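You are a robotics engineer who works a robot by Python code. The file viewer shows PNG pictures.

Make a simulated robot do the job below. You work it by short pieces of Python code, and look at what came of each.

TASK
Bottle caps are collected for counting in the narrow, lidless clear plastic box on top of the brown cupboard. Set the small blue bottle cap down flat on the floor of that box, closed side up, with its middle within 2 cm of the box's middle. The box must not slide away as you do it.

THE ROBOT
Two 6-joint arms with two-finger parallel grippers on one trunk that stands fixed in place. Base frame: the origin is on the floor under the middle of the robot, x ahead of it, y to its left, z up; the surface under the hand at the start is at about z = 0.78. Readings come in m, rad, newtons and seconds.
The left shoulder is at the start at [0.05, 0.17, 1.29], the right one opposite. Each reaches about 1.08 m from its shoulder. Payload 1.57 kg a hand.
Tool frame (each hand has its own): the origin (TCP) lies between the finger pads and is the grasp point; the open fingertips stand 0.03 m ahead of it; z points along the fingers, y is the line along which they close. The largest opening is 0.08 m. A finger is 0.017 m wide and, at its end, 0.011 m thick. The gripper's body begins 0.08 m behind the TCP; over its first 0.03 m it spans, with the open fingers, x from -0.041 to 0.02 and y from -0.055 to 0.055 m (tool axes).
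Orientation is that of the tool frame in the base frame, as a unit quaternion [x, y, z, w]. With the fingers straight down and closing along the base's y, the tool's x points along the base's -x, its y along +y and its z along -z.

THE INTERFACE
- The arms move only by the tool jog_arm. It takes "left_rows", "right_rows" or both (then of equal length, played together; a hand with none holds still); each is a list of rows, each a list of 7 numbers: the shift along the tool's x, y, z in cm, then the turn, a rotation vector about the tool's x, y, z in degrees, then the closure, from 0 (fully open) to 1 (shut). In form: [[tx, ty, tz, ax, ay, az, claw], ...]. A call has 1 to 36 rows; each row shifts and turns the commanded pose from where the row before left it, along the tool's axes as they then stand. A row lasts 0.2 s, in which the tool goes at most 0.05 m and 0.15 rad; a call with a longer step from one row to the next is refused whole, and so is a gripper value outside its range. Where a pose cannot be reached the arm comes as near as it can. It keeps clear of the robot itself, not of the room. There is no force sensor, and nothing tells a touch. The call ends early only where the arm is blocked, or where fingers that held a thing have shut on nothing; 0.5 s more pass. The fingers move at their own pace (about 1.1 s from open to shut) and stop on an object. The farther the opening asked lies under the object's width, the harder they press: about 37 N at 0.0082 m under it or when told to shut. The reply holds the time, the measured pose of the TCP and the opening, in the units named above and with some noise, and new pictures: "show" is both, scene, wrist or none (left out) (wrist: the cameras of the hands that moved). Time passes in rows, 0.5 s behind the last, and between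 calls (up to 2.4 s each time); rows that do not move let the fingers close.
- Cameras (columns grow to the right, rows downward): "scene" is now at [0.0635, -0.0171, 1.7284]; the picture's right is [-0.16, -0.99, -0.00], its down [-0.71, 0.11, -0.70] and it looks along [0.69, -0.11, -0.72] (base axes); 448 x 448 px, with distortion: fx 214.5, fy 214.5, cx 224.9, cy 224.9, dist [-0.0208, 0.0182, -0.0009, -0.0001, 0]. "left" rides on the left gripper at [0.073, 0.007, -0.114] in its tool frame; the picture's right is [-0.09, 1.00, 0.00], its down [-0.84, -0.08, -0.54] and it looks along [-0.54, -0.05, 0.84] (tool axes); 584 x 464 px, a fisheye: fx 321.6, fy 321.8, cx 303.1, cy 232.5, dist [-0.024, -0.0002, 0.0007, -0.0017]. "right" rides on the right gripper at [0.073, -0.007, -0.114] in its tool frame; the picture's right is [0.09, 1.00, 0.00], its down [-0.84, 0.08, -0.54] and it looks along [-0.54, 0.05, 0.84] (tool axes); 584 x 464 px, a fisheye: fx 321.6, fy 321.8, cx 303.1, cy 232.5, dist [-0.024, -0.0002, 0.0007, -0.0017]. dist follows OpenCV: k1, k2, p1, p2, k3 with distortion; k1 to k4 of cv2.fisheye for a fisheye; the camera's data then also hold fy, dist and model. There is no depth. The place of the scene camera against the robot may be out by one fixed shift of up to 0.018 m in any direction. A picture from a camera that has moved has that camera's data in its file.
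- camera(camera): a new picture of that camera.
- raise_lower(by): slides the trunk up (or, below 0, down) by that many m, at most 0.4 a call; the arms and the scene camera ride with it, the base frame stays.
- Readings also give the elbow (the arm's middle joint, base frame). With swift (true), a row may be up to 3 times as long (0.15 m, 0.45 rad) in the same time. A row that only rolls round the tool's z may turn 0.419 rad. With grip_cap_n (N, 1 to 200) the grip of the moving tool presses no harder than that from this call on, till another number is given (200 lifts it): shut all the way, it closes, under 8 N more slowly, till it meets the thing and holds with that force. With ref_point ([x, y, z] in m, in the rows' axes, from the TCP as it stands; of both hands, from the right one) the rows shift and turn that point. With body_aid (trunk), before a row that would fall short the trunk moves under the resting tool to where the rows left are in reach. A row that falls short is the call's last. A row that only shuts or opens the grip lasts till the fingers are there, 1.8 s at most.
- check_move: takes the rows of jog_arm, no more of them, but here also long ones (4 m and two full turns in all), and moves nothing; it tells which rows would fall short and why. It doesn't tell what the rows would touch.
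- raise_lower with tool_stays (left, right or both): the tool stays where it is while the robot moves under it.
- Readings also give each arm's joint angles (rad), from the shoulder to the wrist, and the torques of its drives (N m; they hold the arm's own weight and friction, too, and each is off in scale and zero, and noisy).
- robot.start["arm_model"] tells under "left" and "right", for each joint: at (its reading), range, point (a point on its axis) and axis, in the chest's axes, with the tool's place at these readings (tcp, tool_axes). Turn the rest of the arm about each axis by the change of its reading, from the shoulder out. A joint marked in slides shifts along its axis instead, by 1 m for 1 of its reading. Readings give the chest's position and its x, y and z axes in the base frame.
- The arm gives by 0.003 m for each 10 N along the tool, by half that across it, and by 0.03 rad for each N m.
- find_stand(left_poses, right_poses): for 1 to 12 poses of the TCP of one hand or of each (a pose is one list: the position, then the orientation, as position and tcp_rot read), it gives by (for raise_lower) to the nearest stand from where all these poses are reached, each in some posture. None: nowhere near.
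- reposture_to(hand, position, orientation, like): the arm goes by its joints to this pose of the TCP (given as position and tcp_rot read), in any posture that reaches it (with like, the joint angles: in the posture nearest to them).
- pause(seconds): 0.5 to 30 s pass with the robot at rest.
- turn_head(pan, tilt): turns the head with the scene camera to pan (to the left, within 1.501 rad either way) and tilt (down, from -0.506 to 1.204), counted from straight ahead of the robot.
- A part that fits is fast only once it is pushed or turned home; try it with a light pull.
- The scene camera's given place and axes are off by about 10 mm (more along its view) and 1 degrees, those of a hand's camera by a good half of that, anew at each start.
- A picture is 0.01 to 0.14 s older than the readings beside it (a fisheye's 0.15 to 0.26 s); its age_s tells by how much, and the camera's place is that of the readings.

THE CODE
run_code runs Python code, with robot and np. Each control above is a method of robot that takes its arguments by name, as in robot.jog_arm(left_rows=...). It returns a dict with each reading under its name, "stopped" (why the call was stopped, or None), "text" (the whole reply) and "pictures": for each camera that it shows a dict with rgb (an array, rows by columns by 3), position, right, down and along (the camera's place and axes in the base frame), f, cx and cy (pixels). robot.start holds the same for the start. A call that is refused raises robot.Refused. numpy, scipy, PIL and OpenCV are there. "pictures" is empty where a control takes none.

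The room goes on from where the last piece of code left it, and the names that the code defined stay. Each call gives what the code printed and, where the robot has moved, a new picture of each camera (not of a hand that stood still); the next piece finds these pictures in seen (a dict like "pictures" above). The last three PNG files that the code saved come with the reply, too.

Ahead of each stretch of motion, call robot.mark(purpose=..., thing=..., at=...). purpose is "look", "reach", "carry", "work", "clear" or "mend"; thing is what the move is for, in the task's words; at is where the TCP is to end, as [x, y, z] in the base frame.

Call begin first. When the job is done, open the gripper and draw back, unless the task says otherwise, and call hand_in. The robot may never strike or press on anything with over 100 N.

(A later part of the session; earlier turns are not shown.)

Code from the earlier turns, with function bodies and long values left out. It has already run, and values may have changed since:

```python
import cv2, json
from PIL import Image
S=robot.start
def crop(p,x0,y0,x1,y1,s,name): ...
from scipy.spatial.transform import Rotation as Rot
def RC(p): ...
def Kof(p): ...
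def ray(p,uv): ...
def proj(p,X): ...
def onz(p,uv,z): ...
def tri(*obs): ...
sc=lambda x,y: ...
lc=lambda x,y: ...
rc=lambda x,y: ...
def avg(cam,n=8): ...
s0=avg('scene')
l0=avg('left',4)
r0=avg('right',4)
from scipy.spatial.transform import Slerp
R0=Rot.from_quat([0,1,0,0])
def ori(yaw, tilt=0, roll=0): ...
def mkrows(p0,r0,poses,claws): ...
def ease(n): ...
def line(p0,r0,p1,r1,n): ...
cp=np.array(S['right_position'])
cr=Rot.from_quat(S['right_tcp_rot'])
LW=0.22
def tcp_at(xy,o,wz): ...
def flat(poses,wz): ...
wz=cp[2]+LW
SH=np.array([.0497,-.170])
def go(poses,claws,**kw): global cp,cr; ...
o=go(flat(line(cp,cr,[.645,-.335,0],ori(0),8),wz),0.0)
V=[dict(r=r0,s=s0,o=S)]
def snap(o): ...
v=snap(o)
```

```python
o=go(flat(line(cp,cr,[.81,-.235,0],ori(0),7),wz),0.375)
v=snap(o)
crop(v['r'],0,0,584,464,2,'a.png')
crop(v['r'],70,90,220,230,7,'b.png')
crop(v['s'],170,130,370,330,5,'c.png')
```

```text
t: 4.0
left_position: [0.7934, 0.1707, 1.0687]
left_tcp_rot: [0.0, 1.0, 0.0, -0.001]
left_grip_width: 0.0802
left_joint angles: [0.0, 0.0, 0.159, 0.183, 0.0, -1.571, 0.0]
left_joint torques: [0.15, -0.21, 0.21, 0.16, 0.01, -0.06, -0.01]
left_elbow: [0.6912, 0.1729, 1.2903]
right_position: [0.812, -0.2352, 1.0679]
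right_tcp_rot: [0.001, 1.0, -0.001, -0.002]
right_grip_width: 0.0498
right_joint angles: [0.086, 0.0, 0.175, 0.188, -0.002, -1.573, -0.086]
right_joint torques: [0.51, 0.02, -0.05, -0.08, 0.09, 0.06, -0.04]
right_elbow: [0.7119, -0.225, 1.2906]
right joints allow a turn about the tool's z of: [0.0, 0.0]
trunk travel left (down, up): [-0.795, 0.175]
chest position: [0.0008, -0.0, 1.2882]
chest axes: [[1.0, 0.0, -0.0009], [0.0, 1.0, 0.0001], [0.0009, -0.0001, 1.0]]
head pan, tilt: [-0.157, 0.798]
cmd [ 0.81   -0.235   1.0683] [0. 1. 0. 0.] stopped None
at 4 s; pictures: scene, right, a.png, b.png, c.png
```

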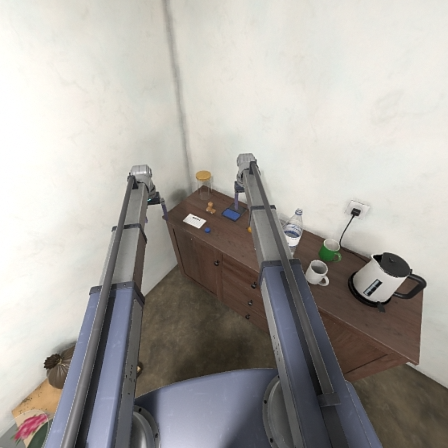

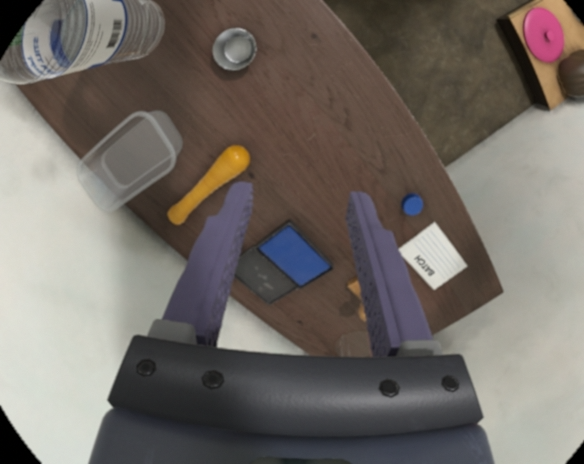

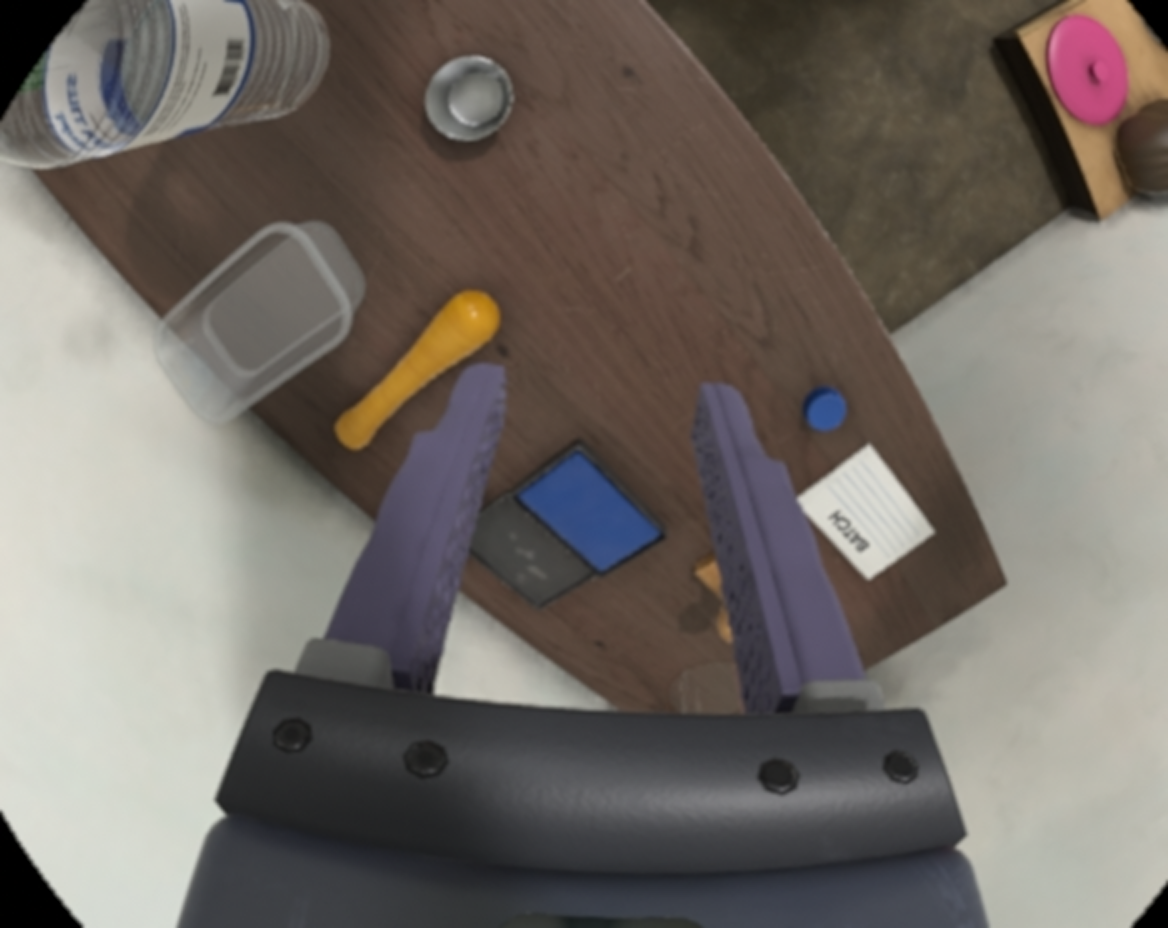

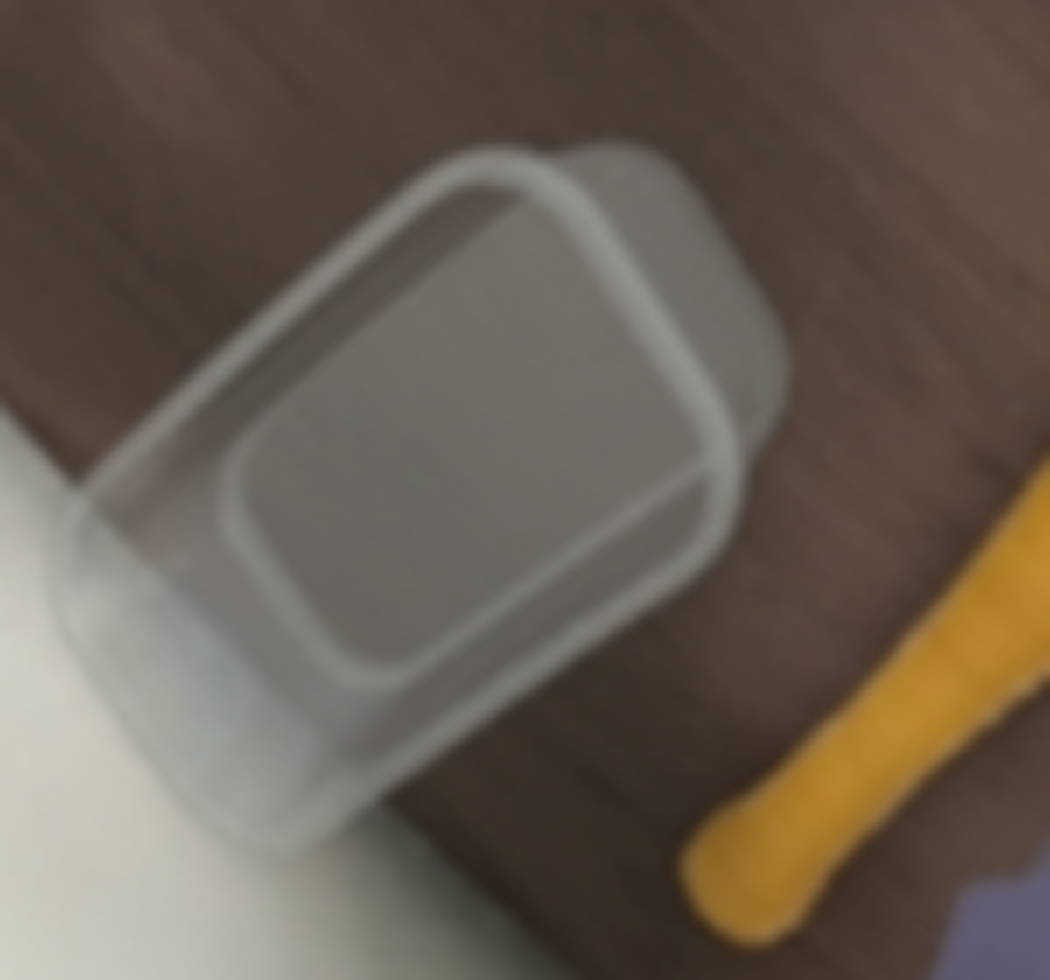

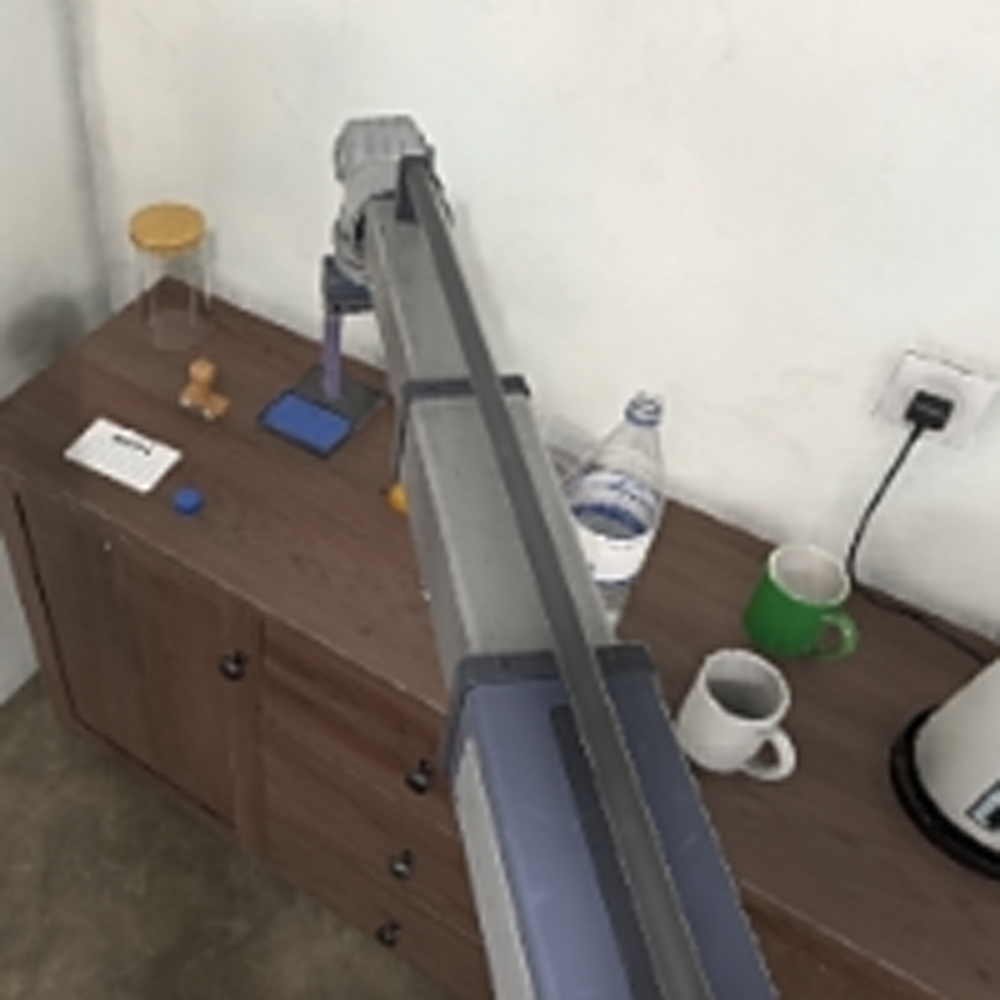

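```python
from scipy.optimize import least_squares
h=lambda x,y:((x+.5)/2-.5,(y+.5)/2-.5)
IM={'r0':V[0]['r'],'r1':V[1]['r'],'r2':V[2]['r'],'l0':l0,'s0':s0}
OB={
'knot1':dict(r0=h(911,486),r1=h(747,330),r2=h(628,72),l0=lc(220,39)),
'knot2':dict(r2=h(503,351),l0=lc(262,466),r1=h(621,546)),
'spoon':dict(r0=h(722,243),r1=h(467,47),s0=sc(783,714)),
'corner':dict(r0=h(1047,717),r1=h(1003,678),r2=h(1006,582),l0=(347.5,284)),
'obig':dict(r0=h(775,637),r1=h(603,527),r2=h(473,317),l0=lc(195,433),s0=sc(547,417)),
'osm':dict(r1=h(486,602),r2=h(353,431),l0=lc(170,610),s0=sc(612,343)),
'knob':dict(r1=h(1122,162),r2=h(1099,71)),
'board':dict(r0=h(1070,200),r1=h(1022,128),r2=h(993,40)),
'leg':dict(r0=h(1138,357),r1=h(1110,300),r2=h(1100,218)),
'cap':dict(r2=h(825,412),l0=lc(669,464),s0=sc(285,417),r0=h(967,659)),
'c1':dict(r2=h(870,445),l0=lc(805,503),s0=sc(236,409),r0=rc(788,459)),
'c2':dict(r2=h(934,532),l0=lc(1073,655),s0=sc(138,365),r0=rc(826,511)),
'c3':dict(r2=h(870,578),l0=lc(990,762),s0=sc(182,322)),
'b1':dict(r1=h(677,615),r2=h(579,451),l0=lc(386,598),s0=sc(450,362)),
'b2':dict(r1=h(735,665),r2=h(660,533),l0=lc(555,714),s0=sc(375,323)),
'b3':dict(r1=h(683,694),r2=h(603,570),l0=lc(518,779),s0=sc(410,294)),
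'b4':dict(r1=h(624,646),r2=h(518,496),l0=lc(358,672),s0=sc(483,329)),
'cup':dict(r1=h(611,359),r2=h(469,99),l0=lc(77,160),s0=sc(594,526)),
'btop':dict(r1=h(146,611),s0=(245+652.5/12-.5,195+185.5/12-.5)),
'bring':dict(r1=h(163,582),s0=(245+644.5/12-.5,195+212.5/12-.5)),
'mug':dict(r0=h(531,232),s0=(170+745.5/5-.5,130+689.5/5-.5)),
'gmug':dict(r0=h(314,417),r1=h(86,247),s0=(170+809.5/5-.5,130+576.5/5-.5)),
}
TABLE=['knot1','knot2','c1','c2','c3','corner']
def corr(p,e):
    q=dict(p);R=RC(p);q['position']=np.array(p['position'])+R@e[:3]
    R=R@Rot.from_rotvec(e[3:]).as_matrix();q['right'],q['down'],q['along']=R.T;return q
def BA(extra=None):
    names=list(OB);X0=np.array([tri(*[(IM[k],uv) for k,uv in OB[n].items()])[0] for n in names]);ks=list(IM)
    def un(x):
        E=dict(r=x[0:6],l=x[6:12],s=x[12:18]);J=x[19:19+6*len(ks)].reshape(-1,6)
        return E,x[18],J,x[19+6*len(ks):].reshape(-1,3),{k:corr(IM[k],E[k[0]]+J[i]) for i,k in enumerate(ks)}
    idx={k:[i for i,n in enumerate(names) if k in OB[n]] for k in ks}
    uvs={k:np.array([OB[names[i]][k] for i in idx[k]]) for k in ks}
    def f(x):
        E,zt,J,X,C=un(x);res=[]
        for k in ks:
            if idx[k]: res+=list(((proj(C[k],X[idx[k]])-uvs[k])/.5).ravel())
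        for k,sg in dict(r=.55,l=.55,s=1.2).items(): res+=list(E[k][:3]/(.007*sg))+list(E[k][3:]/(.012*sg))
        res+=list((J/np.array([.0004]*3+[.001]*3)).ravel())
        res+=[(X[names.index(n),2]-zt)/.0007 for n in TABLE]
        if extra: res+=list(extra(E,C))
        return np.array(res)
    so=least_squares(f,np.r_[np.zeros(18),.78,np.zeros(6*len(ks)),X0.ravel()],loss='soft_l1',x_scale=.01)
    E,zt,J,X,C=un(so.x);sd=np.sqrt(np.diag(np.linalg.inv(so.jac.T@so.jac)))
    print('rms',np.sqrt(np.mean(so.fun**2)),'zt',zt,sd[18]);print(E,sd[:6])
    return E,zt,dict(zip(names,X)),C
E,zt,PT,C=BA()
for n in PT: print(n,PT[n])
def tool(o): return np.array(o['right_position']),Rot.from_quat(o['right_tcp_rot'])
for i,w in [(1,.08),(2,.05)]:
    p_,r_=tool(V[i]['o'])
    pts=[p_+r_.apply([x,sy*w/2,.03]) for sy in(-1,1) for x in (.0085,0,-.0085)]
    print((proj(IM['r%d'%i],pts)*2+.5).round(0).tolist(),(proj(C['r%d'%i],pts)*2+.5).round(0).tolist())
crop(V[2]['r'],190,160,410,280,5,'a.png')
```

```text
rms 0.6552015309371003 zt 0.769072552168254 0.0036554932635675893
{'r': array([-0.0008, -0.0008,  0.0004,  0.0052,  0.003 , -0.0031]), 'l': array([ 0.0019,  0.0025, -0.0001,  0.0011, -0.0103, -0.0041]), 's': array([ 0.0054,  0.0089, -0.0032, -0.0077,  0.0056,  0.0035])} [0.0032 0.0033 0.0031 0.0042 0.004  0.0032]
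knot1 [ 0.7151 -0.2302  0.7689]
knot2 [ 0.9118 -0.2965  0.769 ]
spoon [ 0.5401 -0.4313  0.77  ]
corner [1.1021 0.2139 0.7675]
obig [ 0.8816 -0.315   0.7859]
osm [ 0.978  -0.4091  0.783 ]
knob [0.4217 0.6656 0.1454]
board [0.4299 0.4835 0.0126]
leg [0.7173 0.7823 0.1025]
cap [ 0.9309 -0.0602  0.7783]
c1 [ 0.9589 -0.0105  0.7693]
c2 [1.0404 0.0857 0.7694]
c3 [1.0979 0.0383 0.7695]
b1 [ 0.9817 -0.238   0.7791]
b2 [ 1.052  -0.1675  0.7787]
b3 [ 1.0945 -0.2106  0.7805]
b4 [ 1.0242 -0.2814  0.7814]
cup [ 0.7383 -0.3226  0.7916]
btop [ 0.6998 -0.4632  1.0811]
bring [ 0.6971 -0.4613  1.0708]
mug [ 0.5257 -0.5463  0.8619]
gmug [ 0.6458 -0.6789  0.8552]
[[448.0, 361.0], [449.0, 392.0], [450.0, 422.0], [770.0, 388.0], [763.0, 418.0], [756.0, 446.0]] [[450.0, 364.0], [450.0, 395.0], [451.0, 424.0], [772.0, 393.0], [765.0, 423.0], [758.0, 451.0]]
[[502.0, 359.0], [502.0, 390.0], [501.0, 419.0], [702.0, 377.0], [697.0, 406.0], [692.0, 435.0]] [[503.0, 367.0], [502.0, 398.0], [502.0, 427.0], [704.0, 385.0], [698.0, 415.0], [693.0, 443.0]]
at 4 s; pictures: a.png
```

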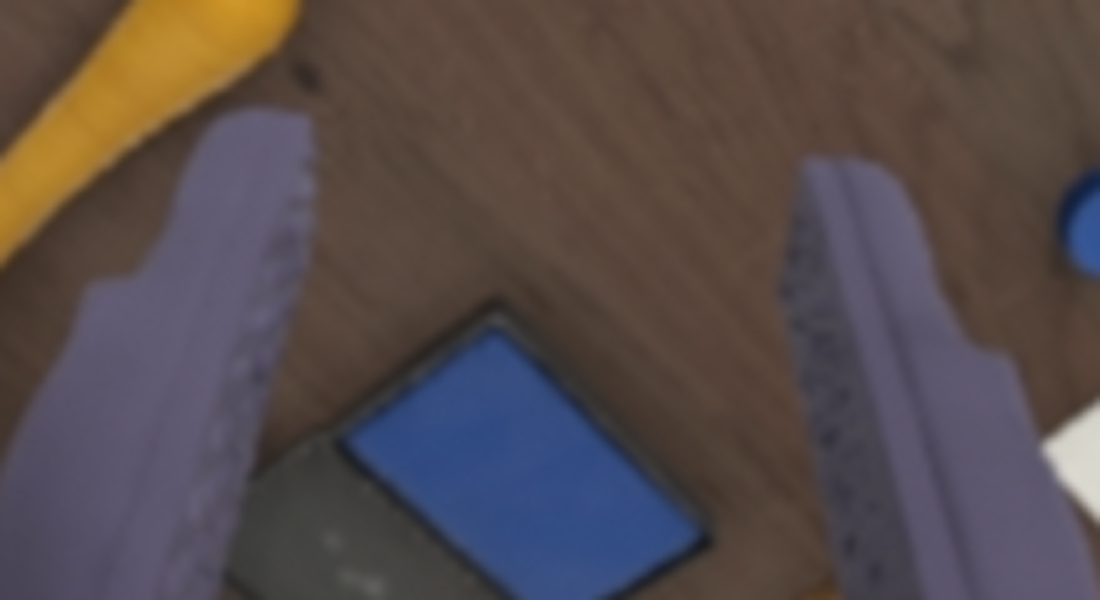

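```python
bc=lambda x,y:(70+(x+.5)/7-.5,90+(y+.5)/7-.5)
s12=lambda x,y:(245+(x+.5)/12-.5,195+(y+.5)/12-.5)
l8=lambda x,y:((x+.5)/8-.5,150+(y+.5)/8-.5)
RIM=[('r2',bc(*u)) for u in [(100,482),(200,385),(300,287),(420,187),(490,165),(570,205),(650,320),(715,420),(727,500),(680,570),(540,668),(400,768),(280,845),(205,808),(130,710),(65,600)]]+[('s0',s12(*u)) for u in [(233,355),(260,395),(300,422),(340,437),(400,405),(450,366),(270,312),(320,273)]]+[('r1',h(*u)) for u in [(440,471),(468,490),(490,518),(501,541),(470,566),(430,583)]]+[('l0',l8(*u)) for u in [(10,405),(60,478),(110,555),(120,610),(105,700)]]
FLO=[('r2',bc(*u)) for u in [(620,146),(680,183),(735,260),(783,360),(765,420),(690,475),(570,558),(440,655),(375,680),(320,645),(270,575),(230,490),(270,415),(400,305),(500,215)]]+[('s0',s12(*u)) for u in [(243,440),(280,475),(330,492),(385,467),(300,378),(350,338),(405,308),(450,328)]]+[('r1',h(*u)) for u in [(455,440),(480,456),(500,490),(460,520),(410,542)]]+[('l0',l8(*u)) for u in [(95,290),(160,360),(228,470),(200,575),(160,670)]]
def sdf(P,a,b,rad):
    q=np.abs(P)-[a-rad,b-rad];return np.linalg.norm(np.maximum(q,0),axis=-1)+np.minimum(q.max(-1),0)-rad
def fitbox():
    def f(x):
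        cx,cy,th,H,a,b,ra,a2,b2,ra2=x;Rm=np.array([[np.cos(th),-np.sin(th)],[np.sin(th),np.cos(th)]])
        A=np.array([onz(C[k],u,zt+H)[:2] for k,u in RIM]);B=np.array([onz(C[k],u,zt+.001)[:2] for k,u in FLO])
        return np.r_[sdf((A-[cx,cy])@Rm,a,b,ra),sdf((B-[cx,cy])@Rm,a2,b2,ra2)]*1000
    so=least_squares(f,[.88,-.45,-.78,.06,.065,.04,.015,.058,.033,.012],loss='soft_l1',x_scale=.01)
    print(so.x,np.degrees(so.x[2]),'rms mm',np.sqrt(np.mean(so.fun**2)));return so.x
BX=fitbox()
BOT=PT['bring'][:2]
def pol(p): d=np.array(p[:2])-SH; return round(float(np.linalg.norm(d)),4),round(float(np.degrees(np.arctan2(d[1],d[0]))),2)
print('box',pol(BX),'bottle',pol(BOT),'cap',pol(PT['cap']))
# bottle profile from silhouettes
def prof(k,uv):
    o,d=ray(C[k],uv);t=((BOT-o[:2])@d[:2])/(d[:2]@d[:2]);X=o+t*d;return round(X[2],3),round(float(np.linalg.norm(X[:2]-BOT)),4)
print([prof('r1',h(*u)) for u in [(152,520),(167,450),(187,390),(220,345),(290,287),(230,572),(280,548),(440,340)]])
print([prof('r0',h(*u)) for u in [(570,680),(570,580),(580,480),(742,660),(728,570),(706,480)]])
print([prof('s0',s12(*u)) for u in [(590,240),(530,300),(465,385),(680,260),(695,340),(695,420)]])
# arm
Cs2=corr(V[2]['s'],E['s']);c5=lambda x,y:(170+(x+.5)/5-.5,130+(y+.5)/5-.5)
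a=-0.086;u=np.array([np.cos(a),np.sin(a)]);n=np.array([-u[1],u[0]])
for nm,pp in dict(last=[(375,215),(407,370),(503,370)],collar2=[(405,382),(527,378)],mid=[(415,410),(532,405),(473,650),(610,640)],collar1=[(462,657),(652,647)],wrist=[(335,150),(430,150),(335,235),(455,220),(380,117)]).items():
    for dz in (0,.03,.045,.06):
        print(nm,dz,[tuple(((onz(Cs2,c5(*q),1.289+dz)[:2]-SH)@np.array([u,n]).T).round(3).tolist()) for q in pp])
```

```text
[ 0.8819 -0.4679 -0.9899  0.0577  0.0781  0.0433  0.0249  0.0708  0.0342
  0.0203] -56.715421236215334 rms mm 1.6931727392973859
box (0.8839, -19.7) bottle (0.7099, -24.23) cap (0.8881, 7.1)
[(np.float64(1.056), 0.0144), (np.float64(1.032), 0.026), (np.float64(1.007), 0.0364), (np.float64(0.978), 0.0413), (np.float64(0.91), 0.0429), (np.float64(1.052), 0.0163), (np.float64(1.032), 0.0267), (np.float64(0.831), 0.0394)]
[(np.float64(0.992), 0.0475), (np.float64(0.923), 0.0504), (np.float64(0.823), 0.0482), (np.float64(0.987), 0.0357), (np.float64(0.922), 0.0379), (np.float64(0.833), 0.0368)]
[(np.float64(1.051), 0.0156), (np.float64(1.013), 0.0303), (np.float64(0.959), 0.0451), (np.float64(1.054), 0.0178), (np.float64(1.018), 0.0329), (np.float64(0.978), 0.0434)]
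last 0 [(0.668, 0.024), (0.494, 0.028), (0.489, -0.031)]
last 0.03 [(0.622, 0.032), (0.459, 0.037), (0.455, -0.019)]
last 0.045 [(0.598, 0.037), (0.442, 0.041), (0.438, -0.013)]
last 0.06 [(0.575, 0.041), (0.425, 0.045), (0.421, -0.006)]
collar2 0 [(0.483, 0.031), (0.481, -0.044)]
collar2 0.03 [(0.449, 0.04), (0.447, -0.031)]
collar2 0.045 [(0.432, 0.044), (0.43, -0.024)]
collar2 0.06 [(0.415, 0.048), (0.413, -0.018)]
mid 0 [(0.457, 0.03), (0.456, -0.042), (0.284, 0.03), (0.285, -0.039)]
mid 0.03 [(0.425, 0.038), (0.424, -0.028), (0.264, 0.038), (0.265, -0.026)]
mid 0.045 [(0.409, 0.042), (0.408, -0.022), (0.254, 0.042), (0.254, -0.019)]
mid 0.06 [(0.393, 0.046), (0.392, -0.015), (0.244, 0.046), (0.244, -0.013)]
collar1 0 [(0.281, 0.036), (0.279, -0.058)]
collar1 0.03 [(0.261, 0.044), (0.259, -0.044)]
collar1 0.045 [(0.251, 0.048), (0.249, -0.036)]
collar1 0.06 [(0.241, 0.052), (0.239, -0.029)]
wrist 0 [(0.763, 0.042), (0.758, -0.033), (0.645, 0.056), (0.657, -0.034), (0.814, -0.001)]
wrist 0.03 [(0.71, 0.05), (0.705, -0.021), (0.6, 0.062), (0.612, -0.021), (0.758, 0.009)]
wrist 0.045 [(0.684, 0.053), (0.679, -0.014), (0.577, 0.066), (0.589, -0.015), (0.729, 0.014)]
wrist 0.06 [(0.657, 0.057), (0.652, -0.008), (0.555, 0.069), (0.566, -0.009), (0.701, 0.019)]
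at 4 s; pictures: none, as the robot has not moved
```

```python
def rr(cx,cy,th,a,b,ra,z):
    pts=[]
    for i,(sx,sy) in enumerate([(1,1),(-1,1),(-1,-1),(1,-1)]):
        for t in np.linspace(0,np.pi/2,7)+i*np.pi/2: pts.append([sx*(a-ra)+ra*np.cos(t),sy*(b-ra)+ra*np.sin(t)])
    pts.append(pts[0]);pts=np.array(pts)
    pts=np.concatenate([np.linspace(pts[i],pts[i+1],5) for i in range(len(pts)-1)])
    Rm=np.array([[np.cos(th),-np.sin(th)],[np.sin(th),np.cos(th)]])
    return np.c_[pts@Rm.T+[cx,cy],np.full(len(pts),z)]
def boxlines(B): return [rr(B[0],B[1],B[2],B[4],B[5],B[6],zt+B[3]),rr(B[0],B[1],B[2],B[7],B[8],B[9],zt+.001)]
def over(p,x0,y0,x1,y1,s,lines=()):
    im=cv2.resize(p['rgb'][y0:y1,x0:x1],None,fx=s,fy=s,interpolation=cv2.INTER_CUBIC).copy()
    for L,c in zip(lines,[(255,0,0),(0,255,0),(255,255,0),(0,255,255)]*5):
        uv=(proj(p,L)-[x0,y0]+.5)*s-.5
        cv2.polylines(im,[(uv*16).round().astype(np.int32)],False,c,1,cv2.LINE_AA,4)
    return im
L=boxlines(BX)
Image.fromarray(np.vstack([np.hstack([over(C['r2'],60,90,200,230,4,L),over(C['s0'],245,195,315,265,8,L)]),np.hstack([over(C['r1'],150,190,290,330,4,L),over(C['l0'],0,150,140,290,4,L)])])).save('a.png')
crop(V[2]['s'],225,145,315,305,8,'b.png')
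crop(V[0]['s'],80,155,180,315,8,'c.png')
```

```text
at 4 s; pictures: a.png, b.png, c.png
```

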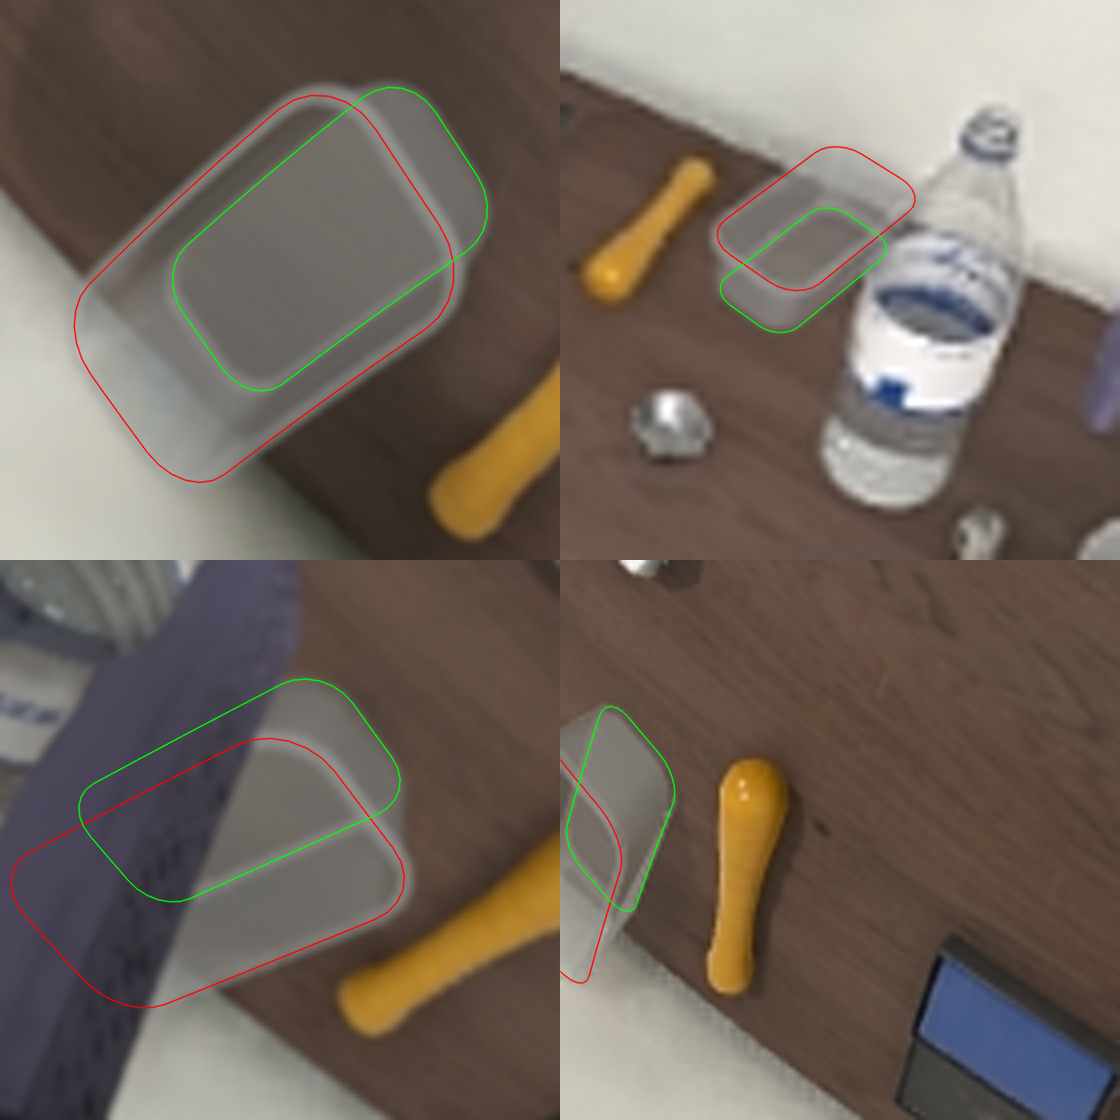

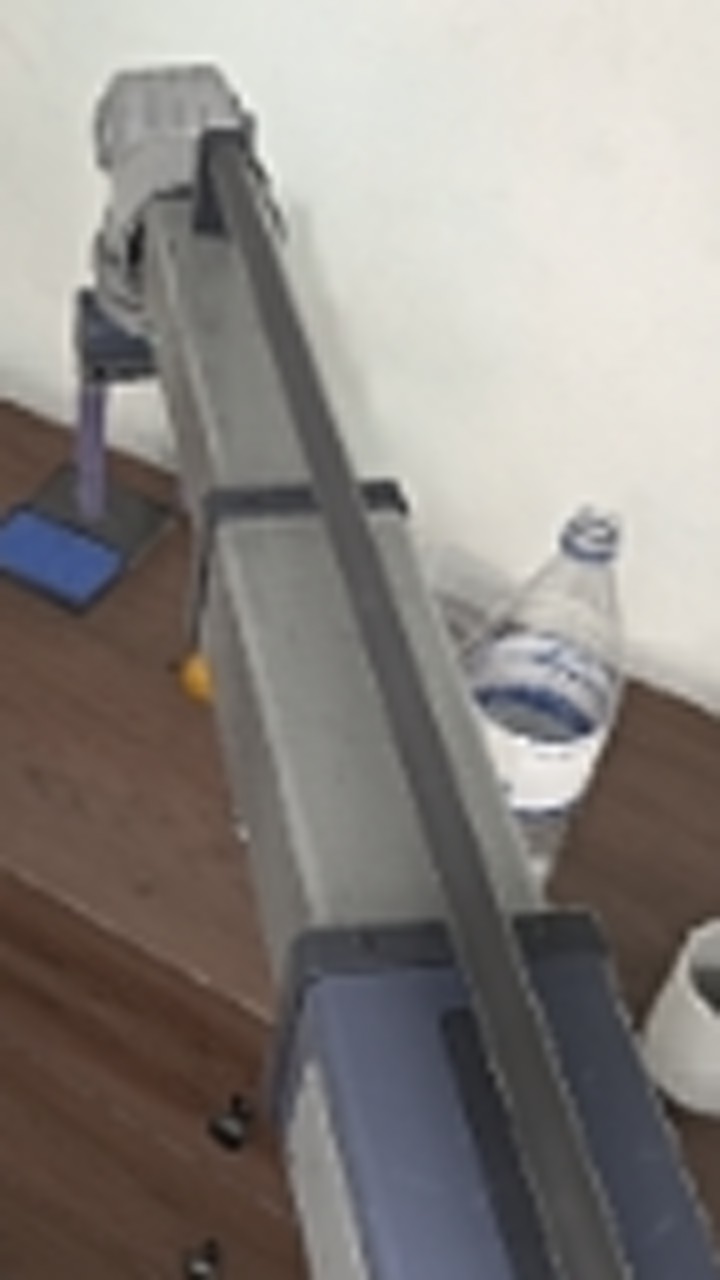

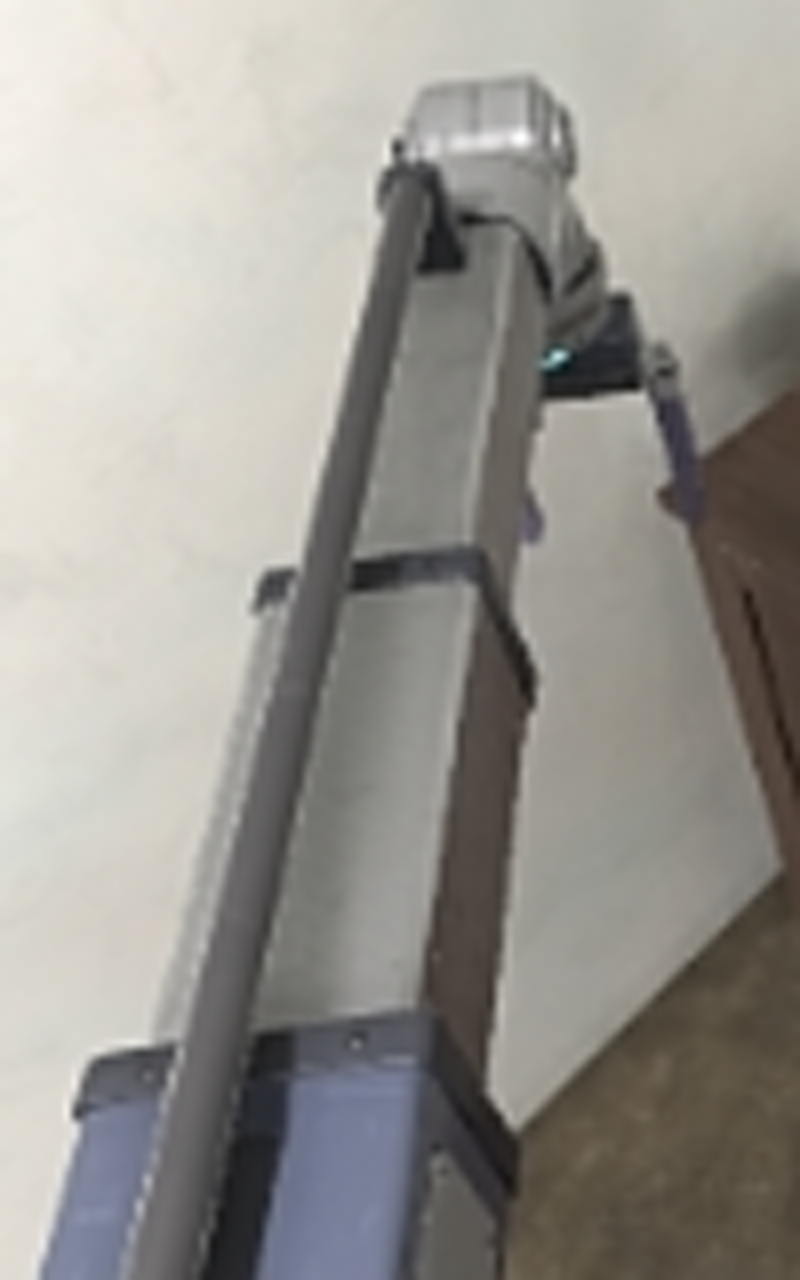

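```python
TILT=10; GZ=0.026
og=ori(-40,TILT)
cap=PT['cap'].copy()
tg=cap-GZ*og.apply([0,0,1])
o=go(flat(line(cp,cr,tg,og,10),wz),0.375)
if o:
    v=snap(o)
    crop(v['r'],0,0,584,464,2,'a.png')
    o=robot.raise_lower(by=-0.19);print(o['text'])
    cp[2]-=.19;wz-=.19
    v=snap(o)
    crop(v['r'],0,0,584,464,2,'b.png')
```

```text
t: 7.0
left_position: [0.7935, 0.1709, 1.0685]
left_tcp_rot: [0.0, 1.0, 0.0, -0.001]
left_grip_width: 0.0802
left_joint angles: [0.0, 0.0, 0.159, 0.183, 0.0, -1.571, 0.0]
left_joint torques: [-0.02, -0.2, 0.15, 0.24, 0.01, -0.04, -0.01]
left_elbow: [0.6912, 0.1729, 1.2903]
right_position: [0.9269, -0.0568, 1.0719]
right_tcp_rot: [0.338, 0.937, -0.031, 0.081]
right_grip_width: 0.0498
right_joint angles: [-0.161, 0.0, 0.222, 0.236, -0.133, -1.459, 0.862]
right_joint torques: [0.59, 0.02, -0.3, -0.27, -0.1, 0.11, -0.01]
right_elbow: [0.7978, -0.0473, 1.2888]
right joints allow a turn about the tool's z of: [2.094, -3.84]
trunk travel left (down, up): [-0.795, 0.175]
chest position: [0.0018, -0.0001, 1.289]
chest axes: [[1.0, 0.0, -0.001], [0.0, 1.0, -0.0002], [0.001, 0.0002, 1.0]]
head pan, tilt: [-0.157, 0.798]
cmd [ 0.9275 -0.0573  1.0716] [ 0.3407  0.9361 -0.0298  0.0819] stopped None
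t: 9.5
left_position: [0.7929, 0.1705, 0.8792]
left_tcp_rot: [0.0, 1.0, 0.0, -0.001]
left_grip_width: 0.0802
left_joint angles: [0.0, 0.0, 0.159, 0.183, 0.0, -1.571, 0.0]
left_joint torques: [0.44, -0.17, -0.28, -0.18, 0.01, -0.05, -0.01]
left_elbow: [0.6931, 0.1685, 1.1005]
right_position: [0.9274, -0.0561, 0.8808]
right_tcp_rot: [0.338, 0.937, -0.031, 0.08]
right_grip_width: 0.0498
right_joint angles: [-0.161, 0.0, 0.222, 0.236, -0.131, -1.459, 0.86]
right_joint torques: [-0.24, 0.01, -0.06, -0.21, -0.18, 0.13, 0.04]
right_elbow: [0.7971, -0.05, 1.0975]
trunk travel left (down, up): [-0.605, 0.365]
chest position: [0.0016, -0.0, 1.0989]
chest axes: [[1.0, 0.0, -0.0013], [0.0, 1.0, -0.0002], [0.0013, 0.0002, 1.0]]
head pan, tilt: [-0.157, 0.798]
at 10 s; pictures: scene, right, left, a.png, b.png
```

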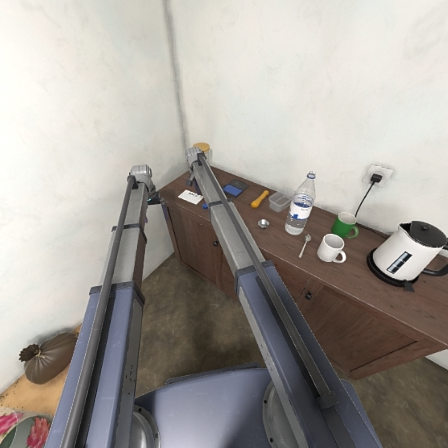

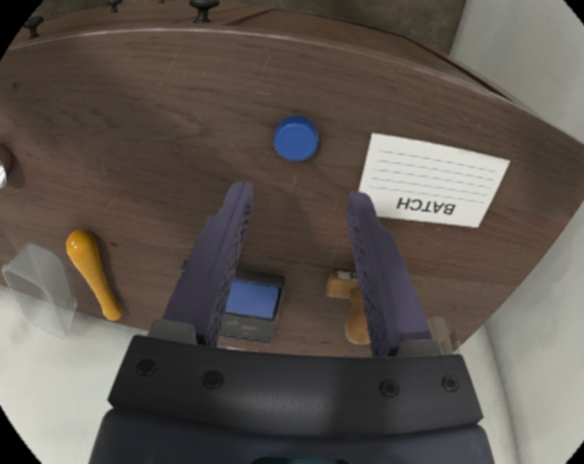

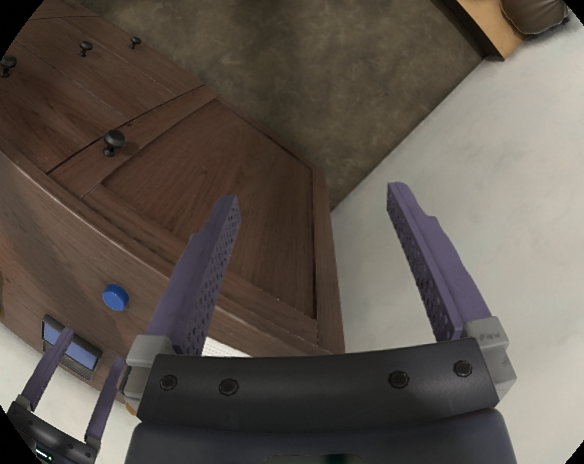

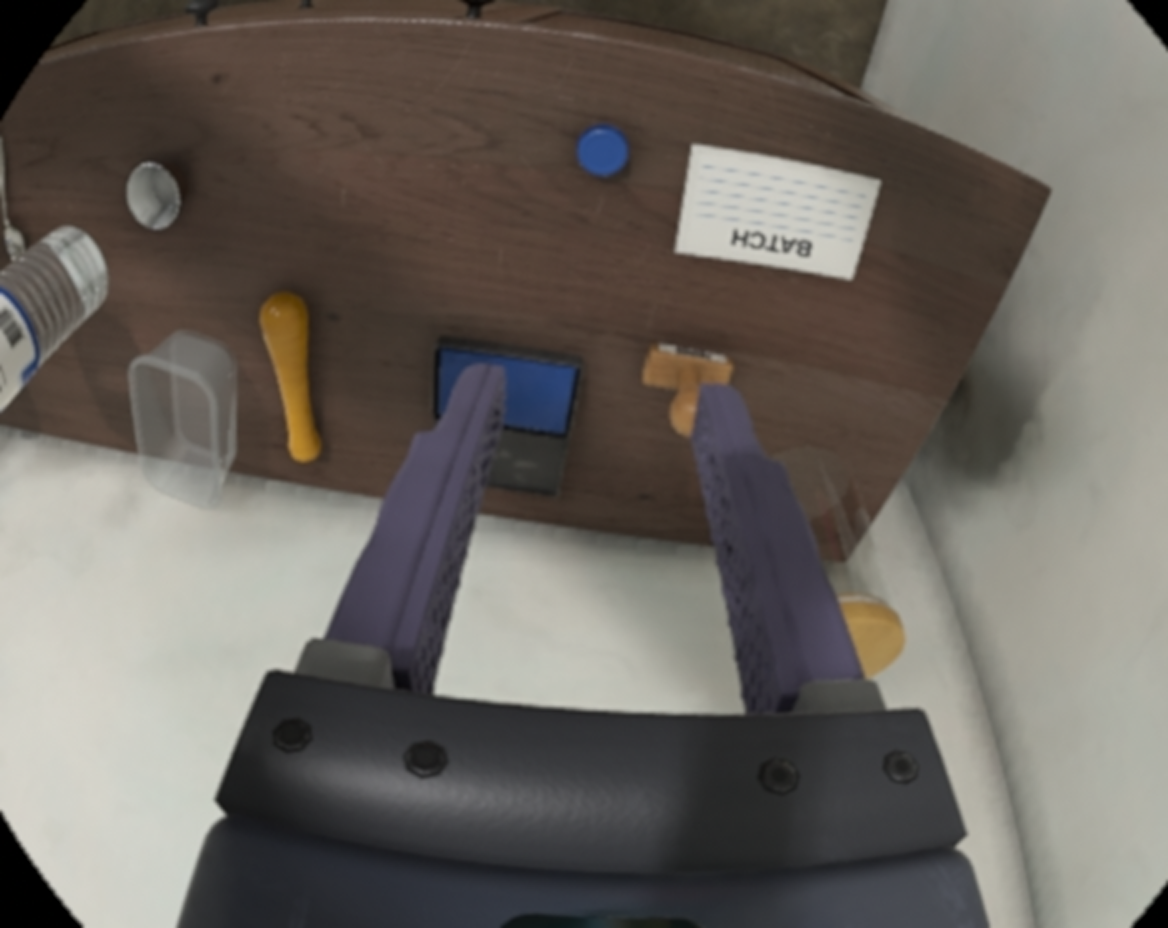

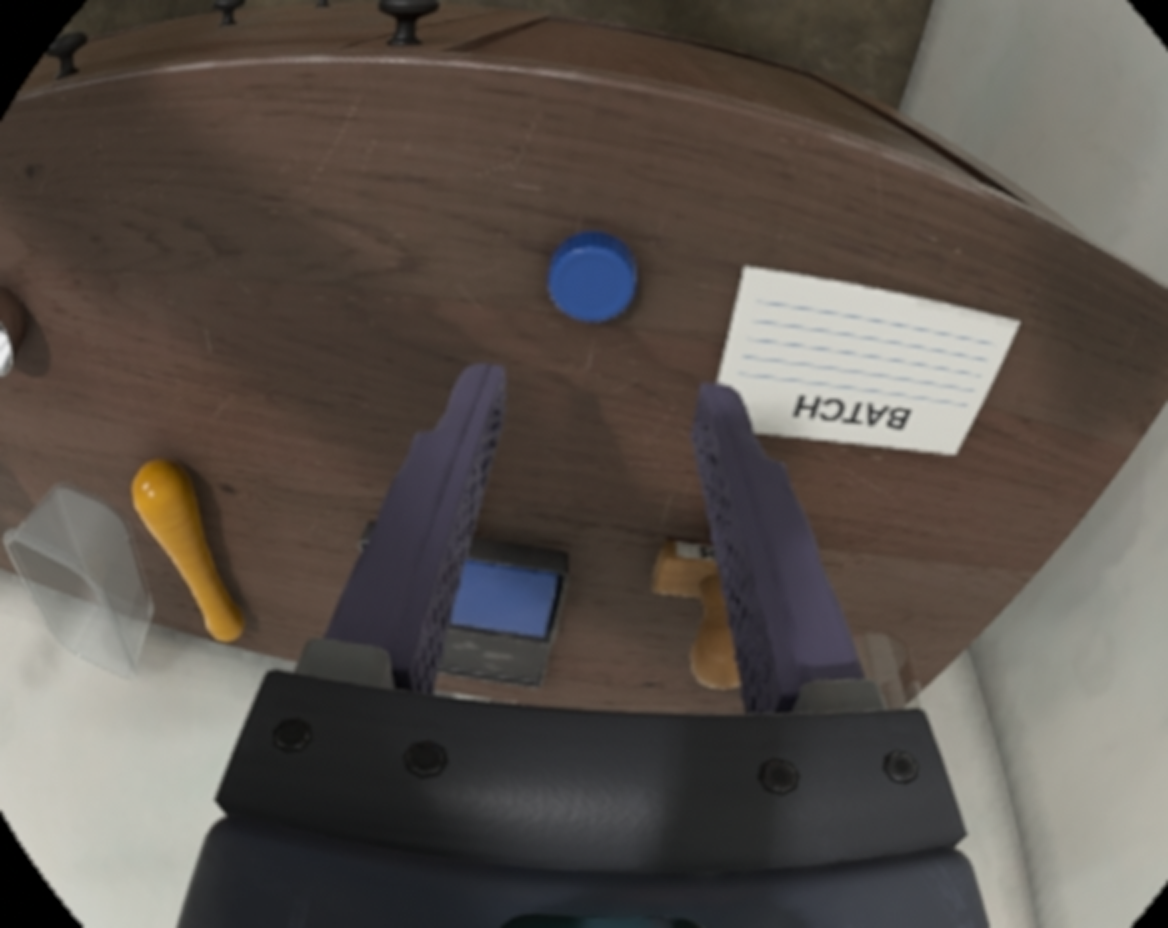

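```python
IM['r3']=V[3]['r'];IM['r4']=V[4]['r'];l4=avg('left',6);V[4]['l']=l4
for n,u in dict(knot1=(217,78),knot2=(333,317),corner=(1051,189),obig=(284,317),osm=(305,445),cap=(602.5,152),c1=(692,144),c2=(881,181),c3=(853,280),b2=(577,367),b3=(565,434),b1=(442,350),cup=(153,195)).items(): OB[n]['r3']=h(*u)
for n,u in dict(knot1=(31,171),knot2=(228,488),obig=(163,492),osm=(225,623),cap=(592.5,283),c1=(744,266),c2=(1020,321),c3=(957,454),b2=(559,574),b3=(544,637)).items(): OB[n]['r4']=h(*u)
OB['c4']=dict(r3=h(675,252),r2=h(797,498),s0=sc(278,365));TABLE.append('c4')
def fing(E,C):
    res=[]
    for k,i,w,uv in [('r1',1,.0801,[h(446,362),h(759,389)]),('r2',2,.0498,[h(504,366),h(701,383)]),('r3',3,.0498,[h(504,366),h(701,383)]),('r4',4,.0498,[h(504,366),h(701,383)])]:
        p_,r_=tool(V[i]['o'])
        res+=list(((proj(C[k],[p_+r_.apply([.008,sy*w/2,.03]) for sy in(-1,1)])-uv)/3).ravel())
    return res
E,zt,PT,C=BA(fing)
print(PT['cap'],PT['c1'],PT['c2'],PT['c3'],PT['c4'])
crop(V[4]['r'],261,104,331,174,12,'a.png')
crop(l4,0,260,170,464,6,'b.png')
```

```text
rms 1.090547100175773 zt 0.7755663907271547 0.002243080662899444
{'r': array([ 0.0015,  0.0012, -0.0064,  0.0075, -0.0008, -0.0026]), 'l': array([-0.0021,  0.0004, -0.0069, -0.0034, -0.0086, -0.0044]), 's': array([ 0.0032,  0.0062, -0.005 , -0.0081,  0.0089,  0.003 ])} [0.0009 0.001  0.0026 0.0028 0.0025 0.0026]
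[ 0.9263 -0.0621  0.7856] [ 0.9537 -0.0142  0.7761] [1.036  0.0839 0.7757] [1.0947 0.0355 0.7758] [ 1.0114 -0.0627  0.7758]
at 10 s; pictures: a.png, b.png
```

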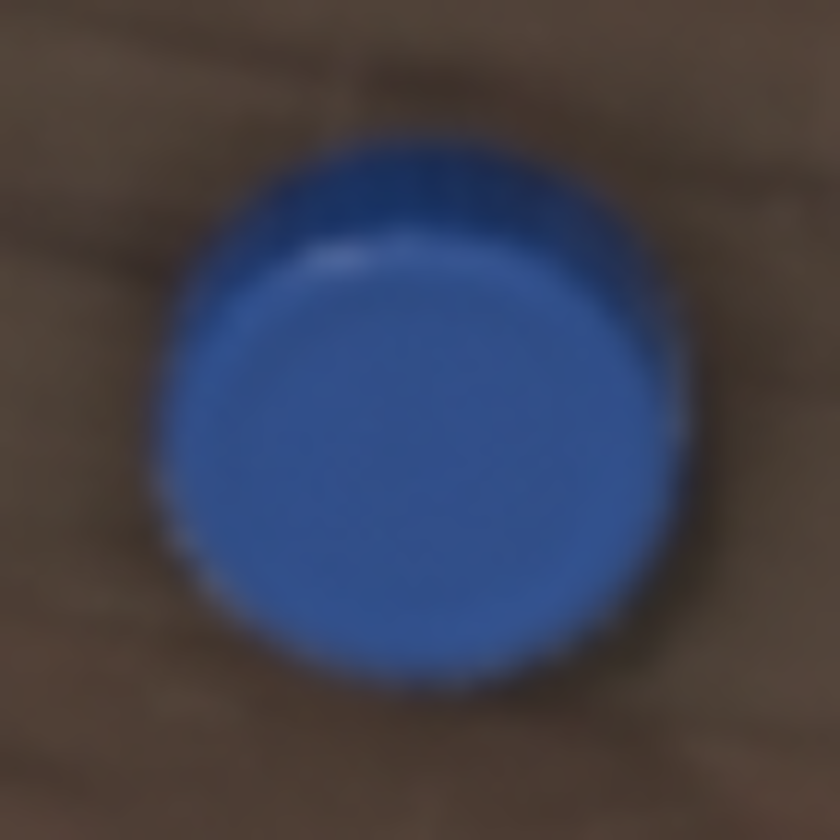

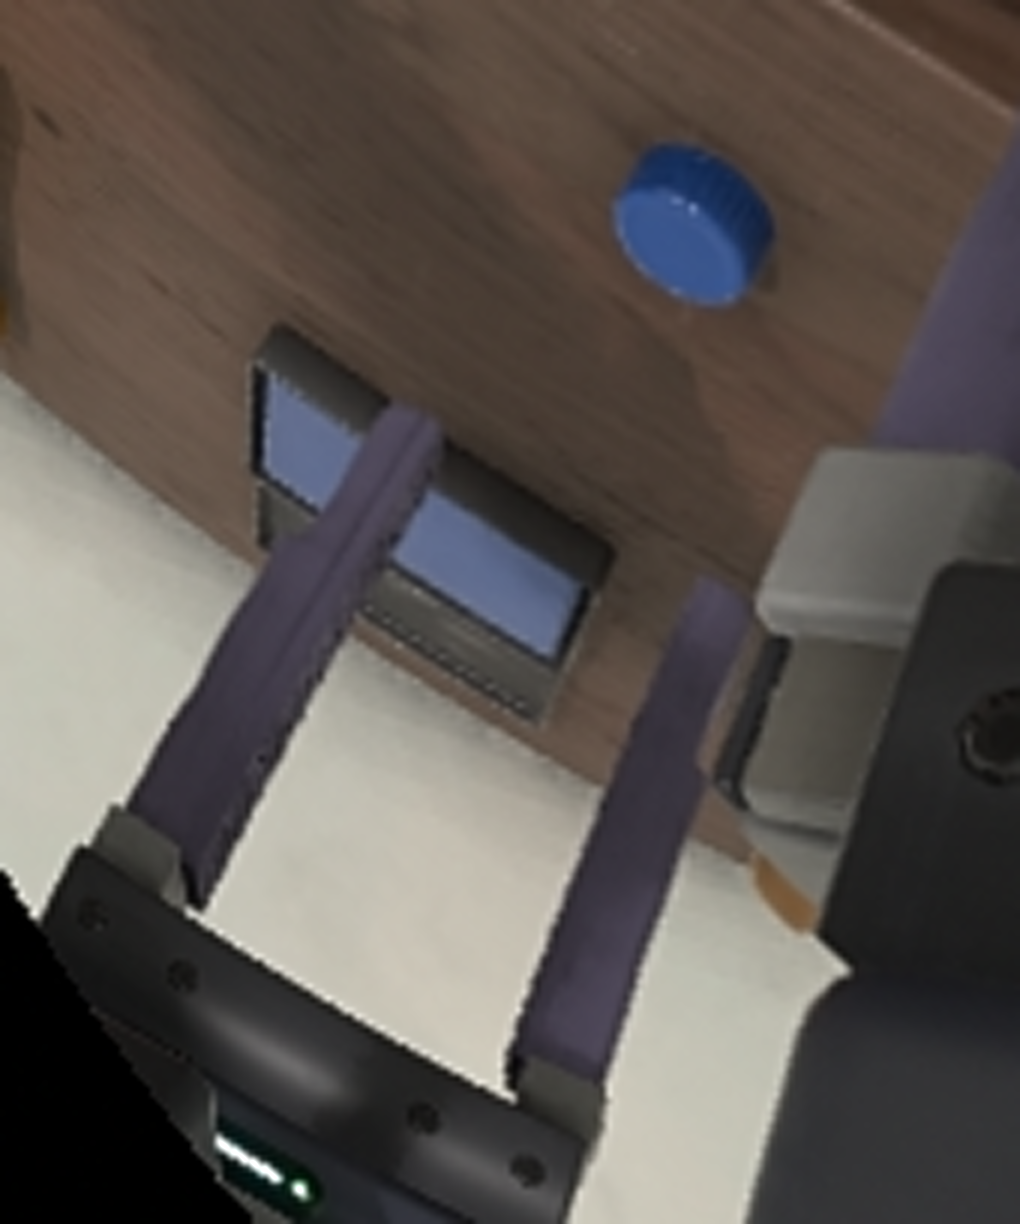

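```python
IM['l4']=l4
l6=lambda x,y:((x+.5)/6-.5,260+(y+.5)/6-.5)
for n,u in dict(cap=(679,246),knot2=(48,121),b1=(275,368),b2=(585,598),b3=(553,660),b4=(263,465)).items(): OB[n]['l4']=l6(*u)
OB['cap']['r4']=(261+419.5/12-.5,104+458.5/12-.5)
def fing2(E,C):
    p_,r_=tool(V[4]['o'])
    return fing(E,C)+list(((proj(C['l4'],[p_+r_.apply([.008,sy*.0249,.03]) for sy in(-1,1)])-[l6(425,412),l6(698,575)])/1).ravel())
def resid(th=1.2):
    for n in OB:
        for k,uv in OB[n].items():
            d=proj(C[k],PT[n])[0]-uv
            if np.linalg.norm(d)>th: print(n,k,d)
E,zt,PT,C=BA(fing2);resid();print(np.array(fing2(E,C)).round(1));print(PT['cap'])
for i in range(5):
    p_,r_=tool(V[i]['o']);q=V[i]['r']
    print(r_.inv().apply(q['position']-p_),r_.inv().apply(q['along']))
```

```text
rms 1.1574135902357132 zt 0.7753176510195858 0.0017157150940773623
{'r': array([ 0.0017,  0.0013, -0.0065,  0.0079, -0.0005, -0.0017]), 'l': array([-0.0023,  0.0006, -0.0086, -0.004 , -0.0085, -0.004 ]), 's': array([ 0.0033,  0.0059, -0.0055, -0.0084,  0.0086,  0.0038])} [0.0009 0.001  0.0021 0.0027 0.0025 0.0025]
corner r0 [1.4196 0.6422]
corner r3 [-1.193  -0.1865]
c1 r2 [-1.0985 -1.1861]
b2 r1 [-0.0055  1.6387]
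b2 l4 [ 0.0908 -2.4038]
c4 r2 [-1.3986  0.1779]
[ 0.7  0.4 -0.   0.4 -0.   0.3 -1.   0.2 -0.4  0.9 -1.1  0.7  0.7 -0.1
 -0.9 -0.3  3.   2.7 -0.8 -0.6]
[ 0.9263 -0.0619  0.7862]
[ 0.072  -0.0066 -0.1154] [-0.5381  0.0495  0.8415]
[ 0.0729 -0.007  -0.1119] [-0.5393  0.0498  0.8407]
[ 0.0735 -0.0052 -0.1153] [-0.5409  0.051   0.8395]
[ 0.0737 -0.0065 -0.1143] [-0.5386  0.0509  0.8411]
[ 0.0739 -0.0067 -0.114 ] [-0.5395  0.0501  0.8405]
at 10 s; pictures: none, as the robot has not moved
```

```python
robot.mark(purpose="reach",thing="small blue bottle cap",at=[0.923,-0.059,0.809])
o=go(line(cp,cr,cp+[-.0044,-.0025,0],cr,2),0.375)
def lift(by):
    global wz
    o=robot.raise_lower(by=by);cp[2]+=by;wz+=by
    print({k:o[k] for k in ['stopped','right_position','right_tcp_rot','right_grip_width','right_joint angles','right_joint torques','chest position']});return o
o=lift(-.072)
v=snap(o);v['l']=avg('left',6)
crop(v['r'],200,130,410,290,5,'a.png')
crop(v['l'],0,290,160,464,6,'b.png')
```

```text
t: 10.3
left_position: [0.7942, 0.1704, 0.8779]
left_tcp_rot: [0.0, 1.0, 0.0, -0.001]
left_grip_width: 0.0802
left_joint angles: [0.0, 0.0, 0.159, 0.183, 0.0, -1.571, 0.0]
left_joint torques: [0.13, -0.2, 0.04, -0.03, 0.01, -0.04, 0.0]
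left_elbow: [0.6909, 0.169, 1.0995]
right_position: [0.9223, -0.0601, 0.8817]
right_tcp_rot: [0.338, 0.937, -0.03, 0.079]
right_grip_width: 0.0498
right_joint angles: [-0.157, 0.0, 0.22, 0.234, -0.131, -1.459, 0.859]
right_joint torques: [0.43, 0.02, -0.17, 0.16, -0.08, 0.08, -0.04]
right_elbow: [0.7933, -0.0504, 1.0975]
right joints allow a turn about the tool's z of: [2.094, -3.84]
trunk travel left (down, up): [-0.605, 0.365]
chest position: [0.0013, -0.0001, 1.0989]
chest axes: [[1.0, 0.0, -0.0011], [0.0, 1.0, -0.0002], [0.0011, 0.0002, 1.0]]
head pan, tilt: [-0.157, 0.798]
cmd [ 0.9231 -0.0598  0.8816] [ 0.3407  0.9361 -0.0298  0.0819] stopped None
{'stopped': None, 'right_position': [0.9224, -0.0592, 0.8103], 'right_tcp_rot': [0.337, 0.937, -0.029, 0.082], 'right_grip_width': 0.0496, 'right_joint angles': [-0.159, 0.0, 0.22, 0.234, -0.133, -1.456, 0.86], 'right_joint torques': [-0.31, 0.01, -2.75, -2.78, 0.55, -0.82, -0.03], 'chest position': [0.0007, -0.0005, 1.0279]}
at 12 s; pictures: scene, right, left, a.png, b.png
```

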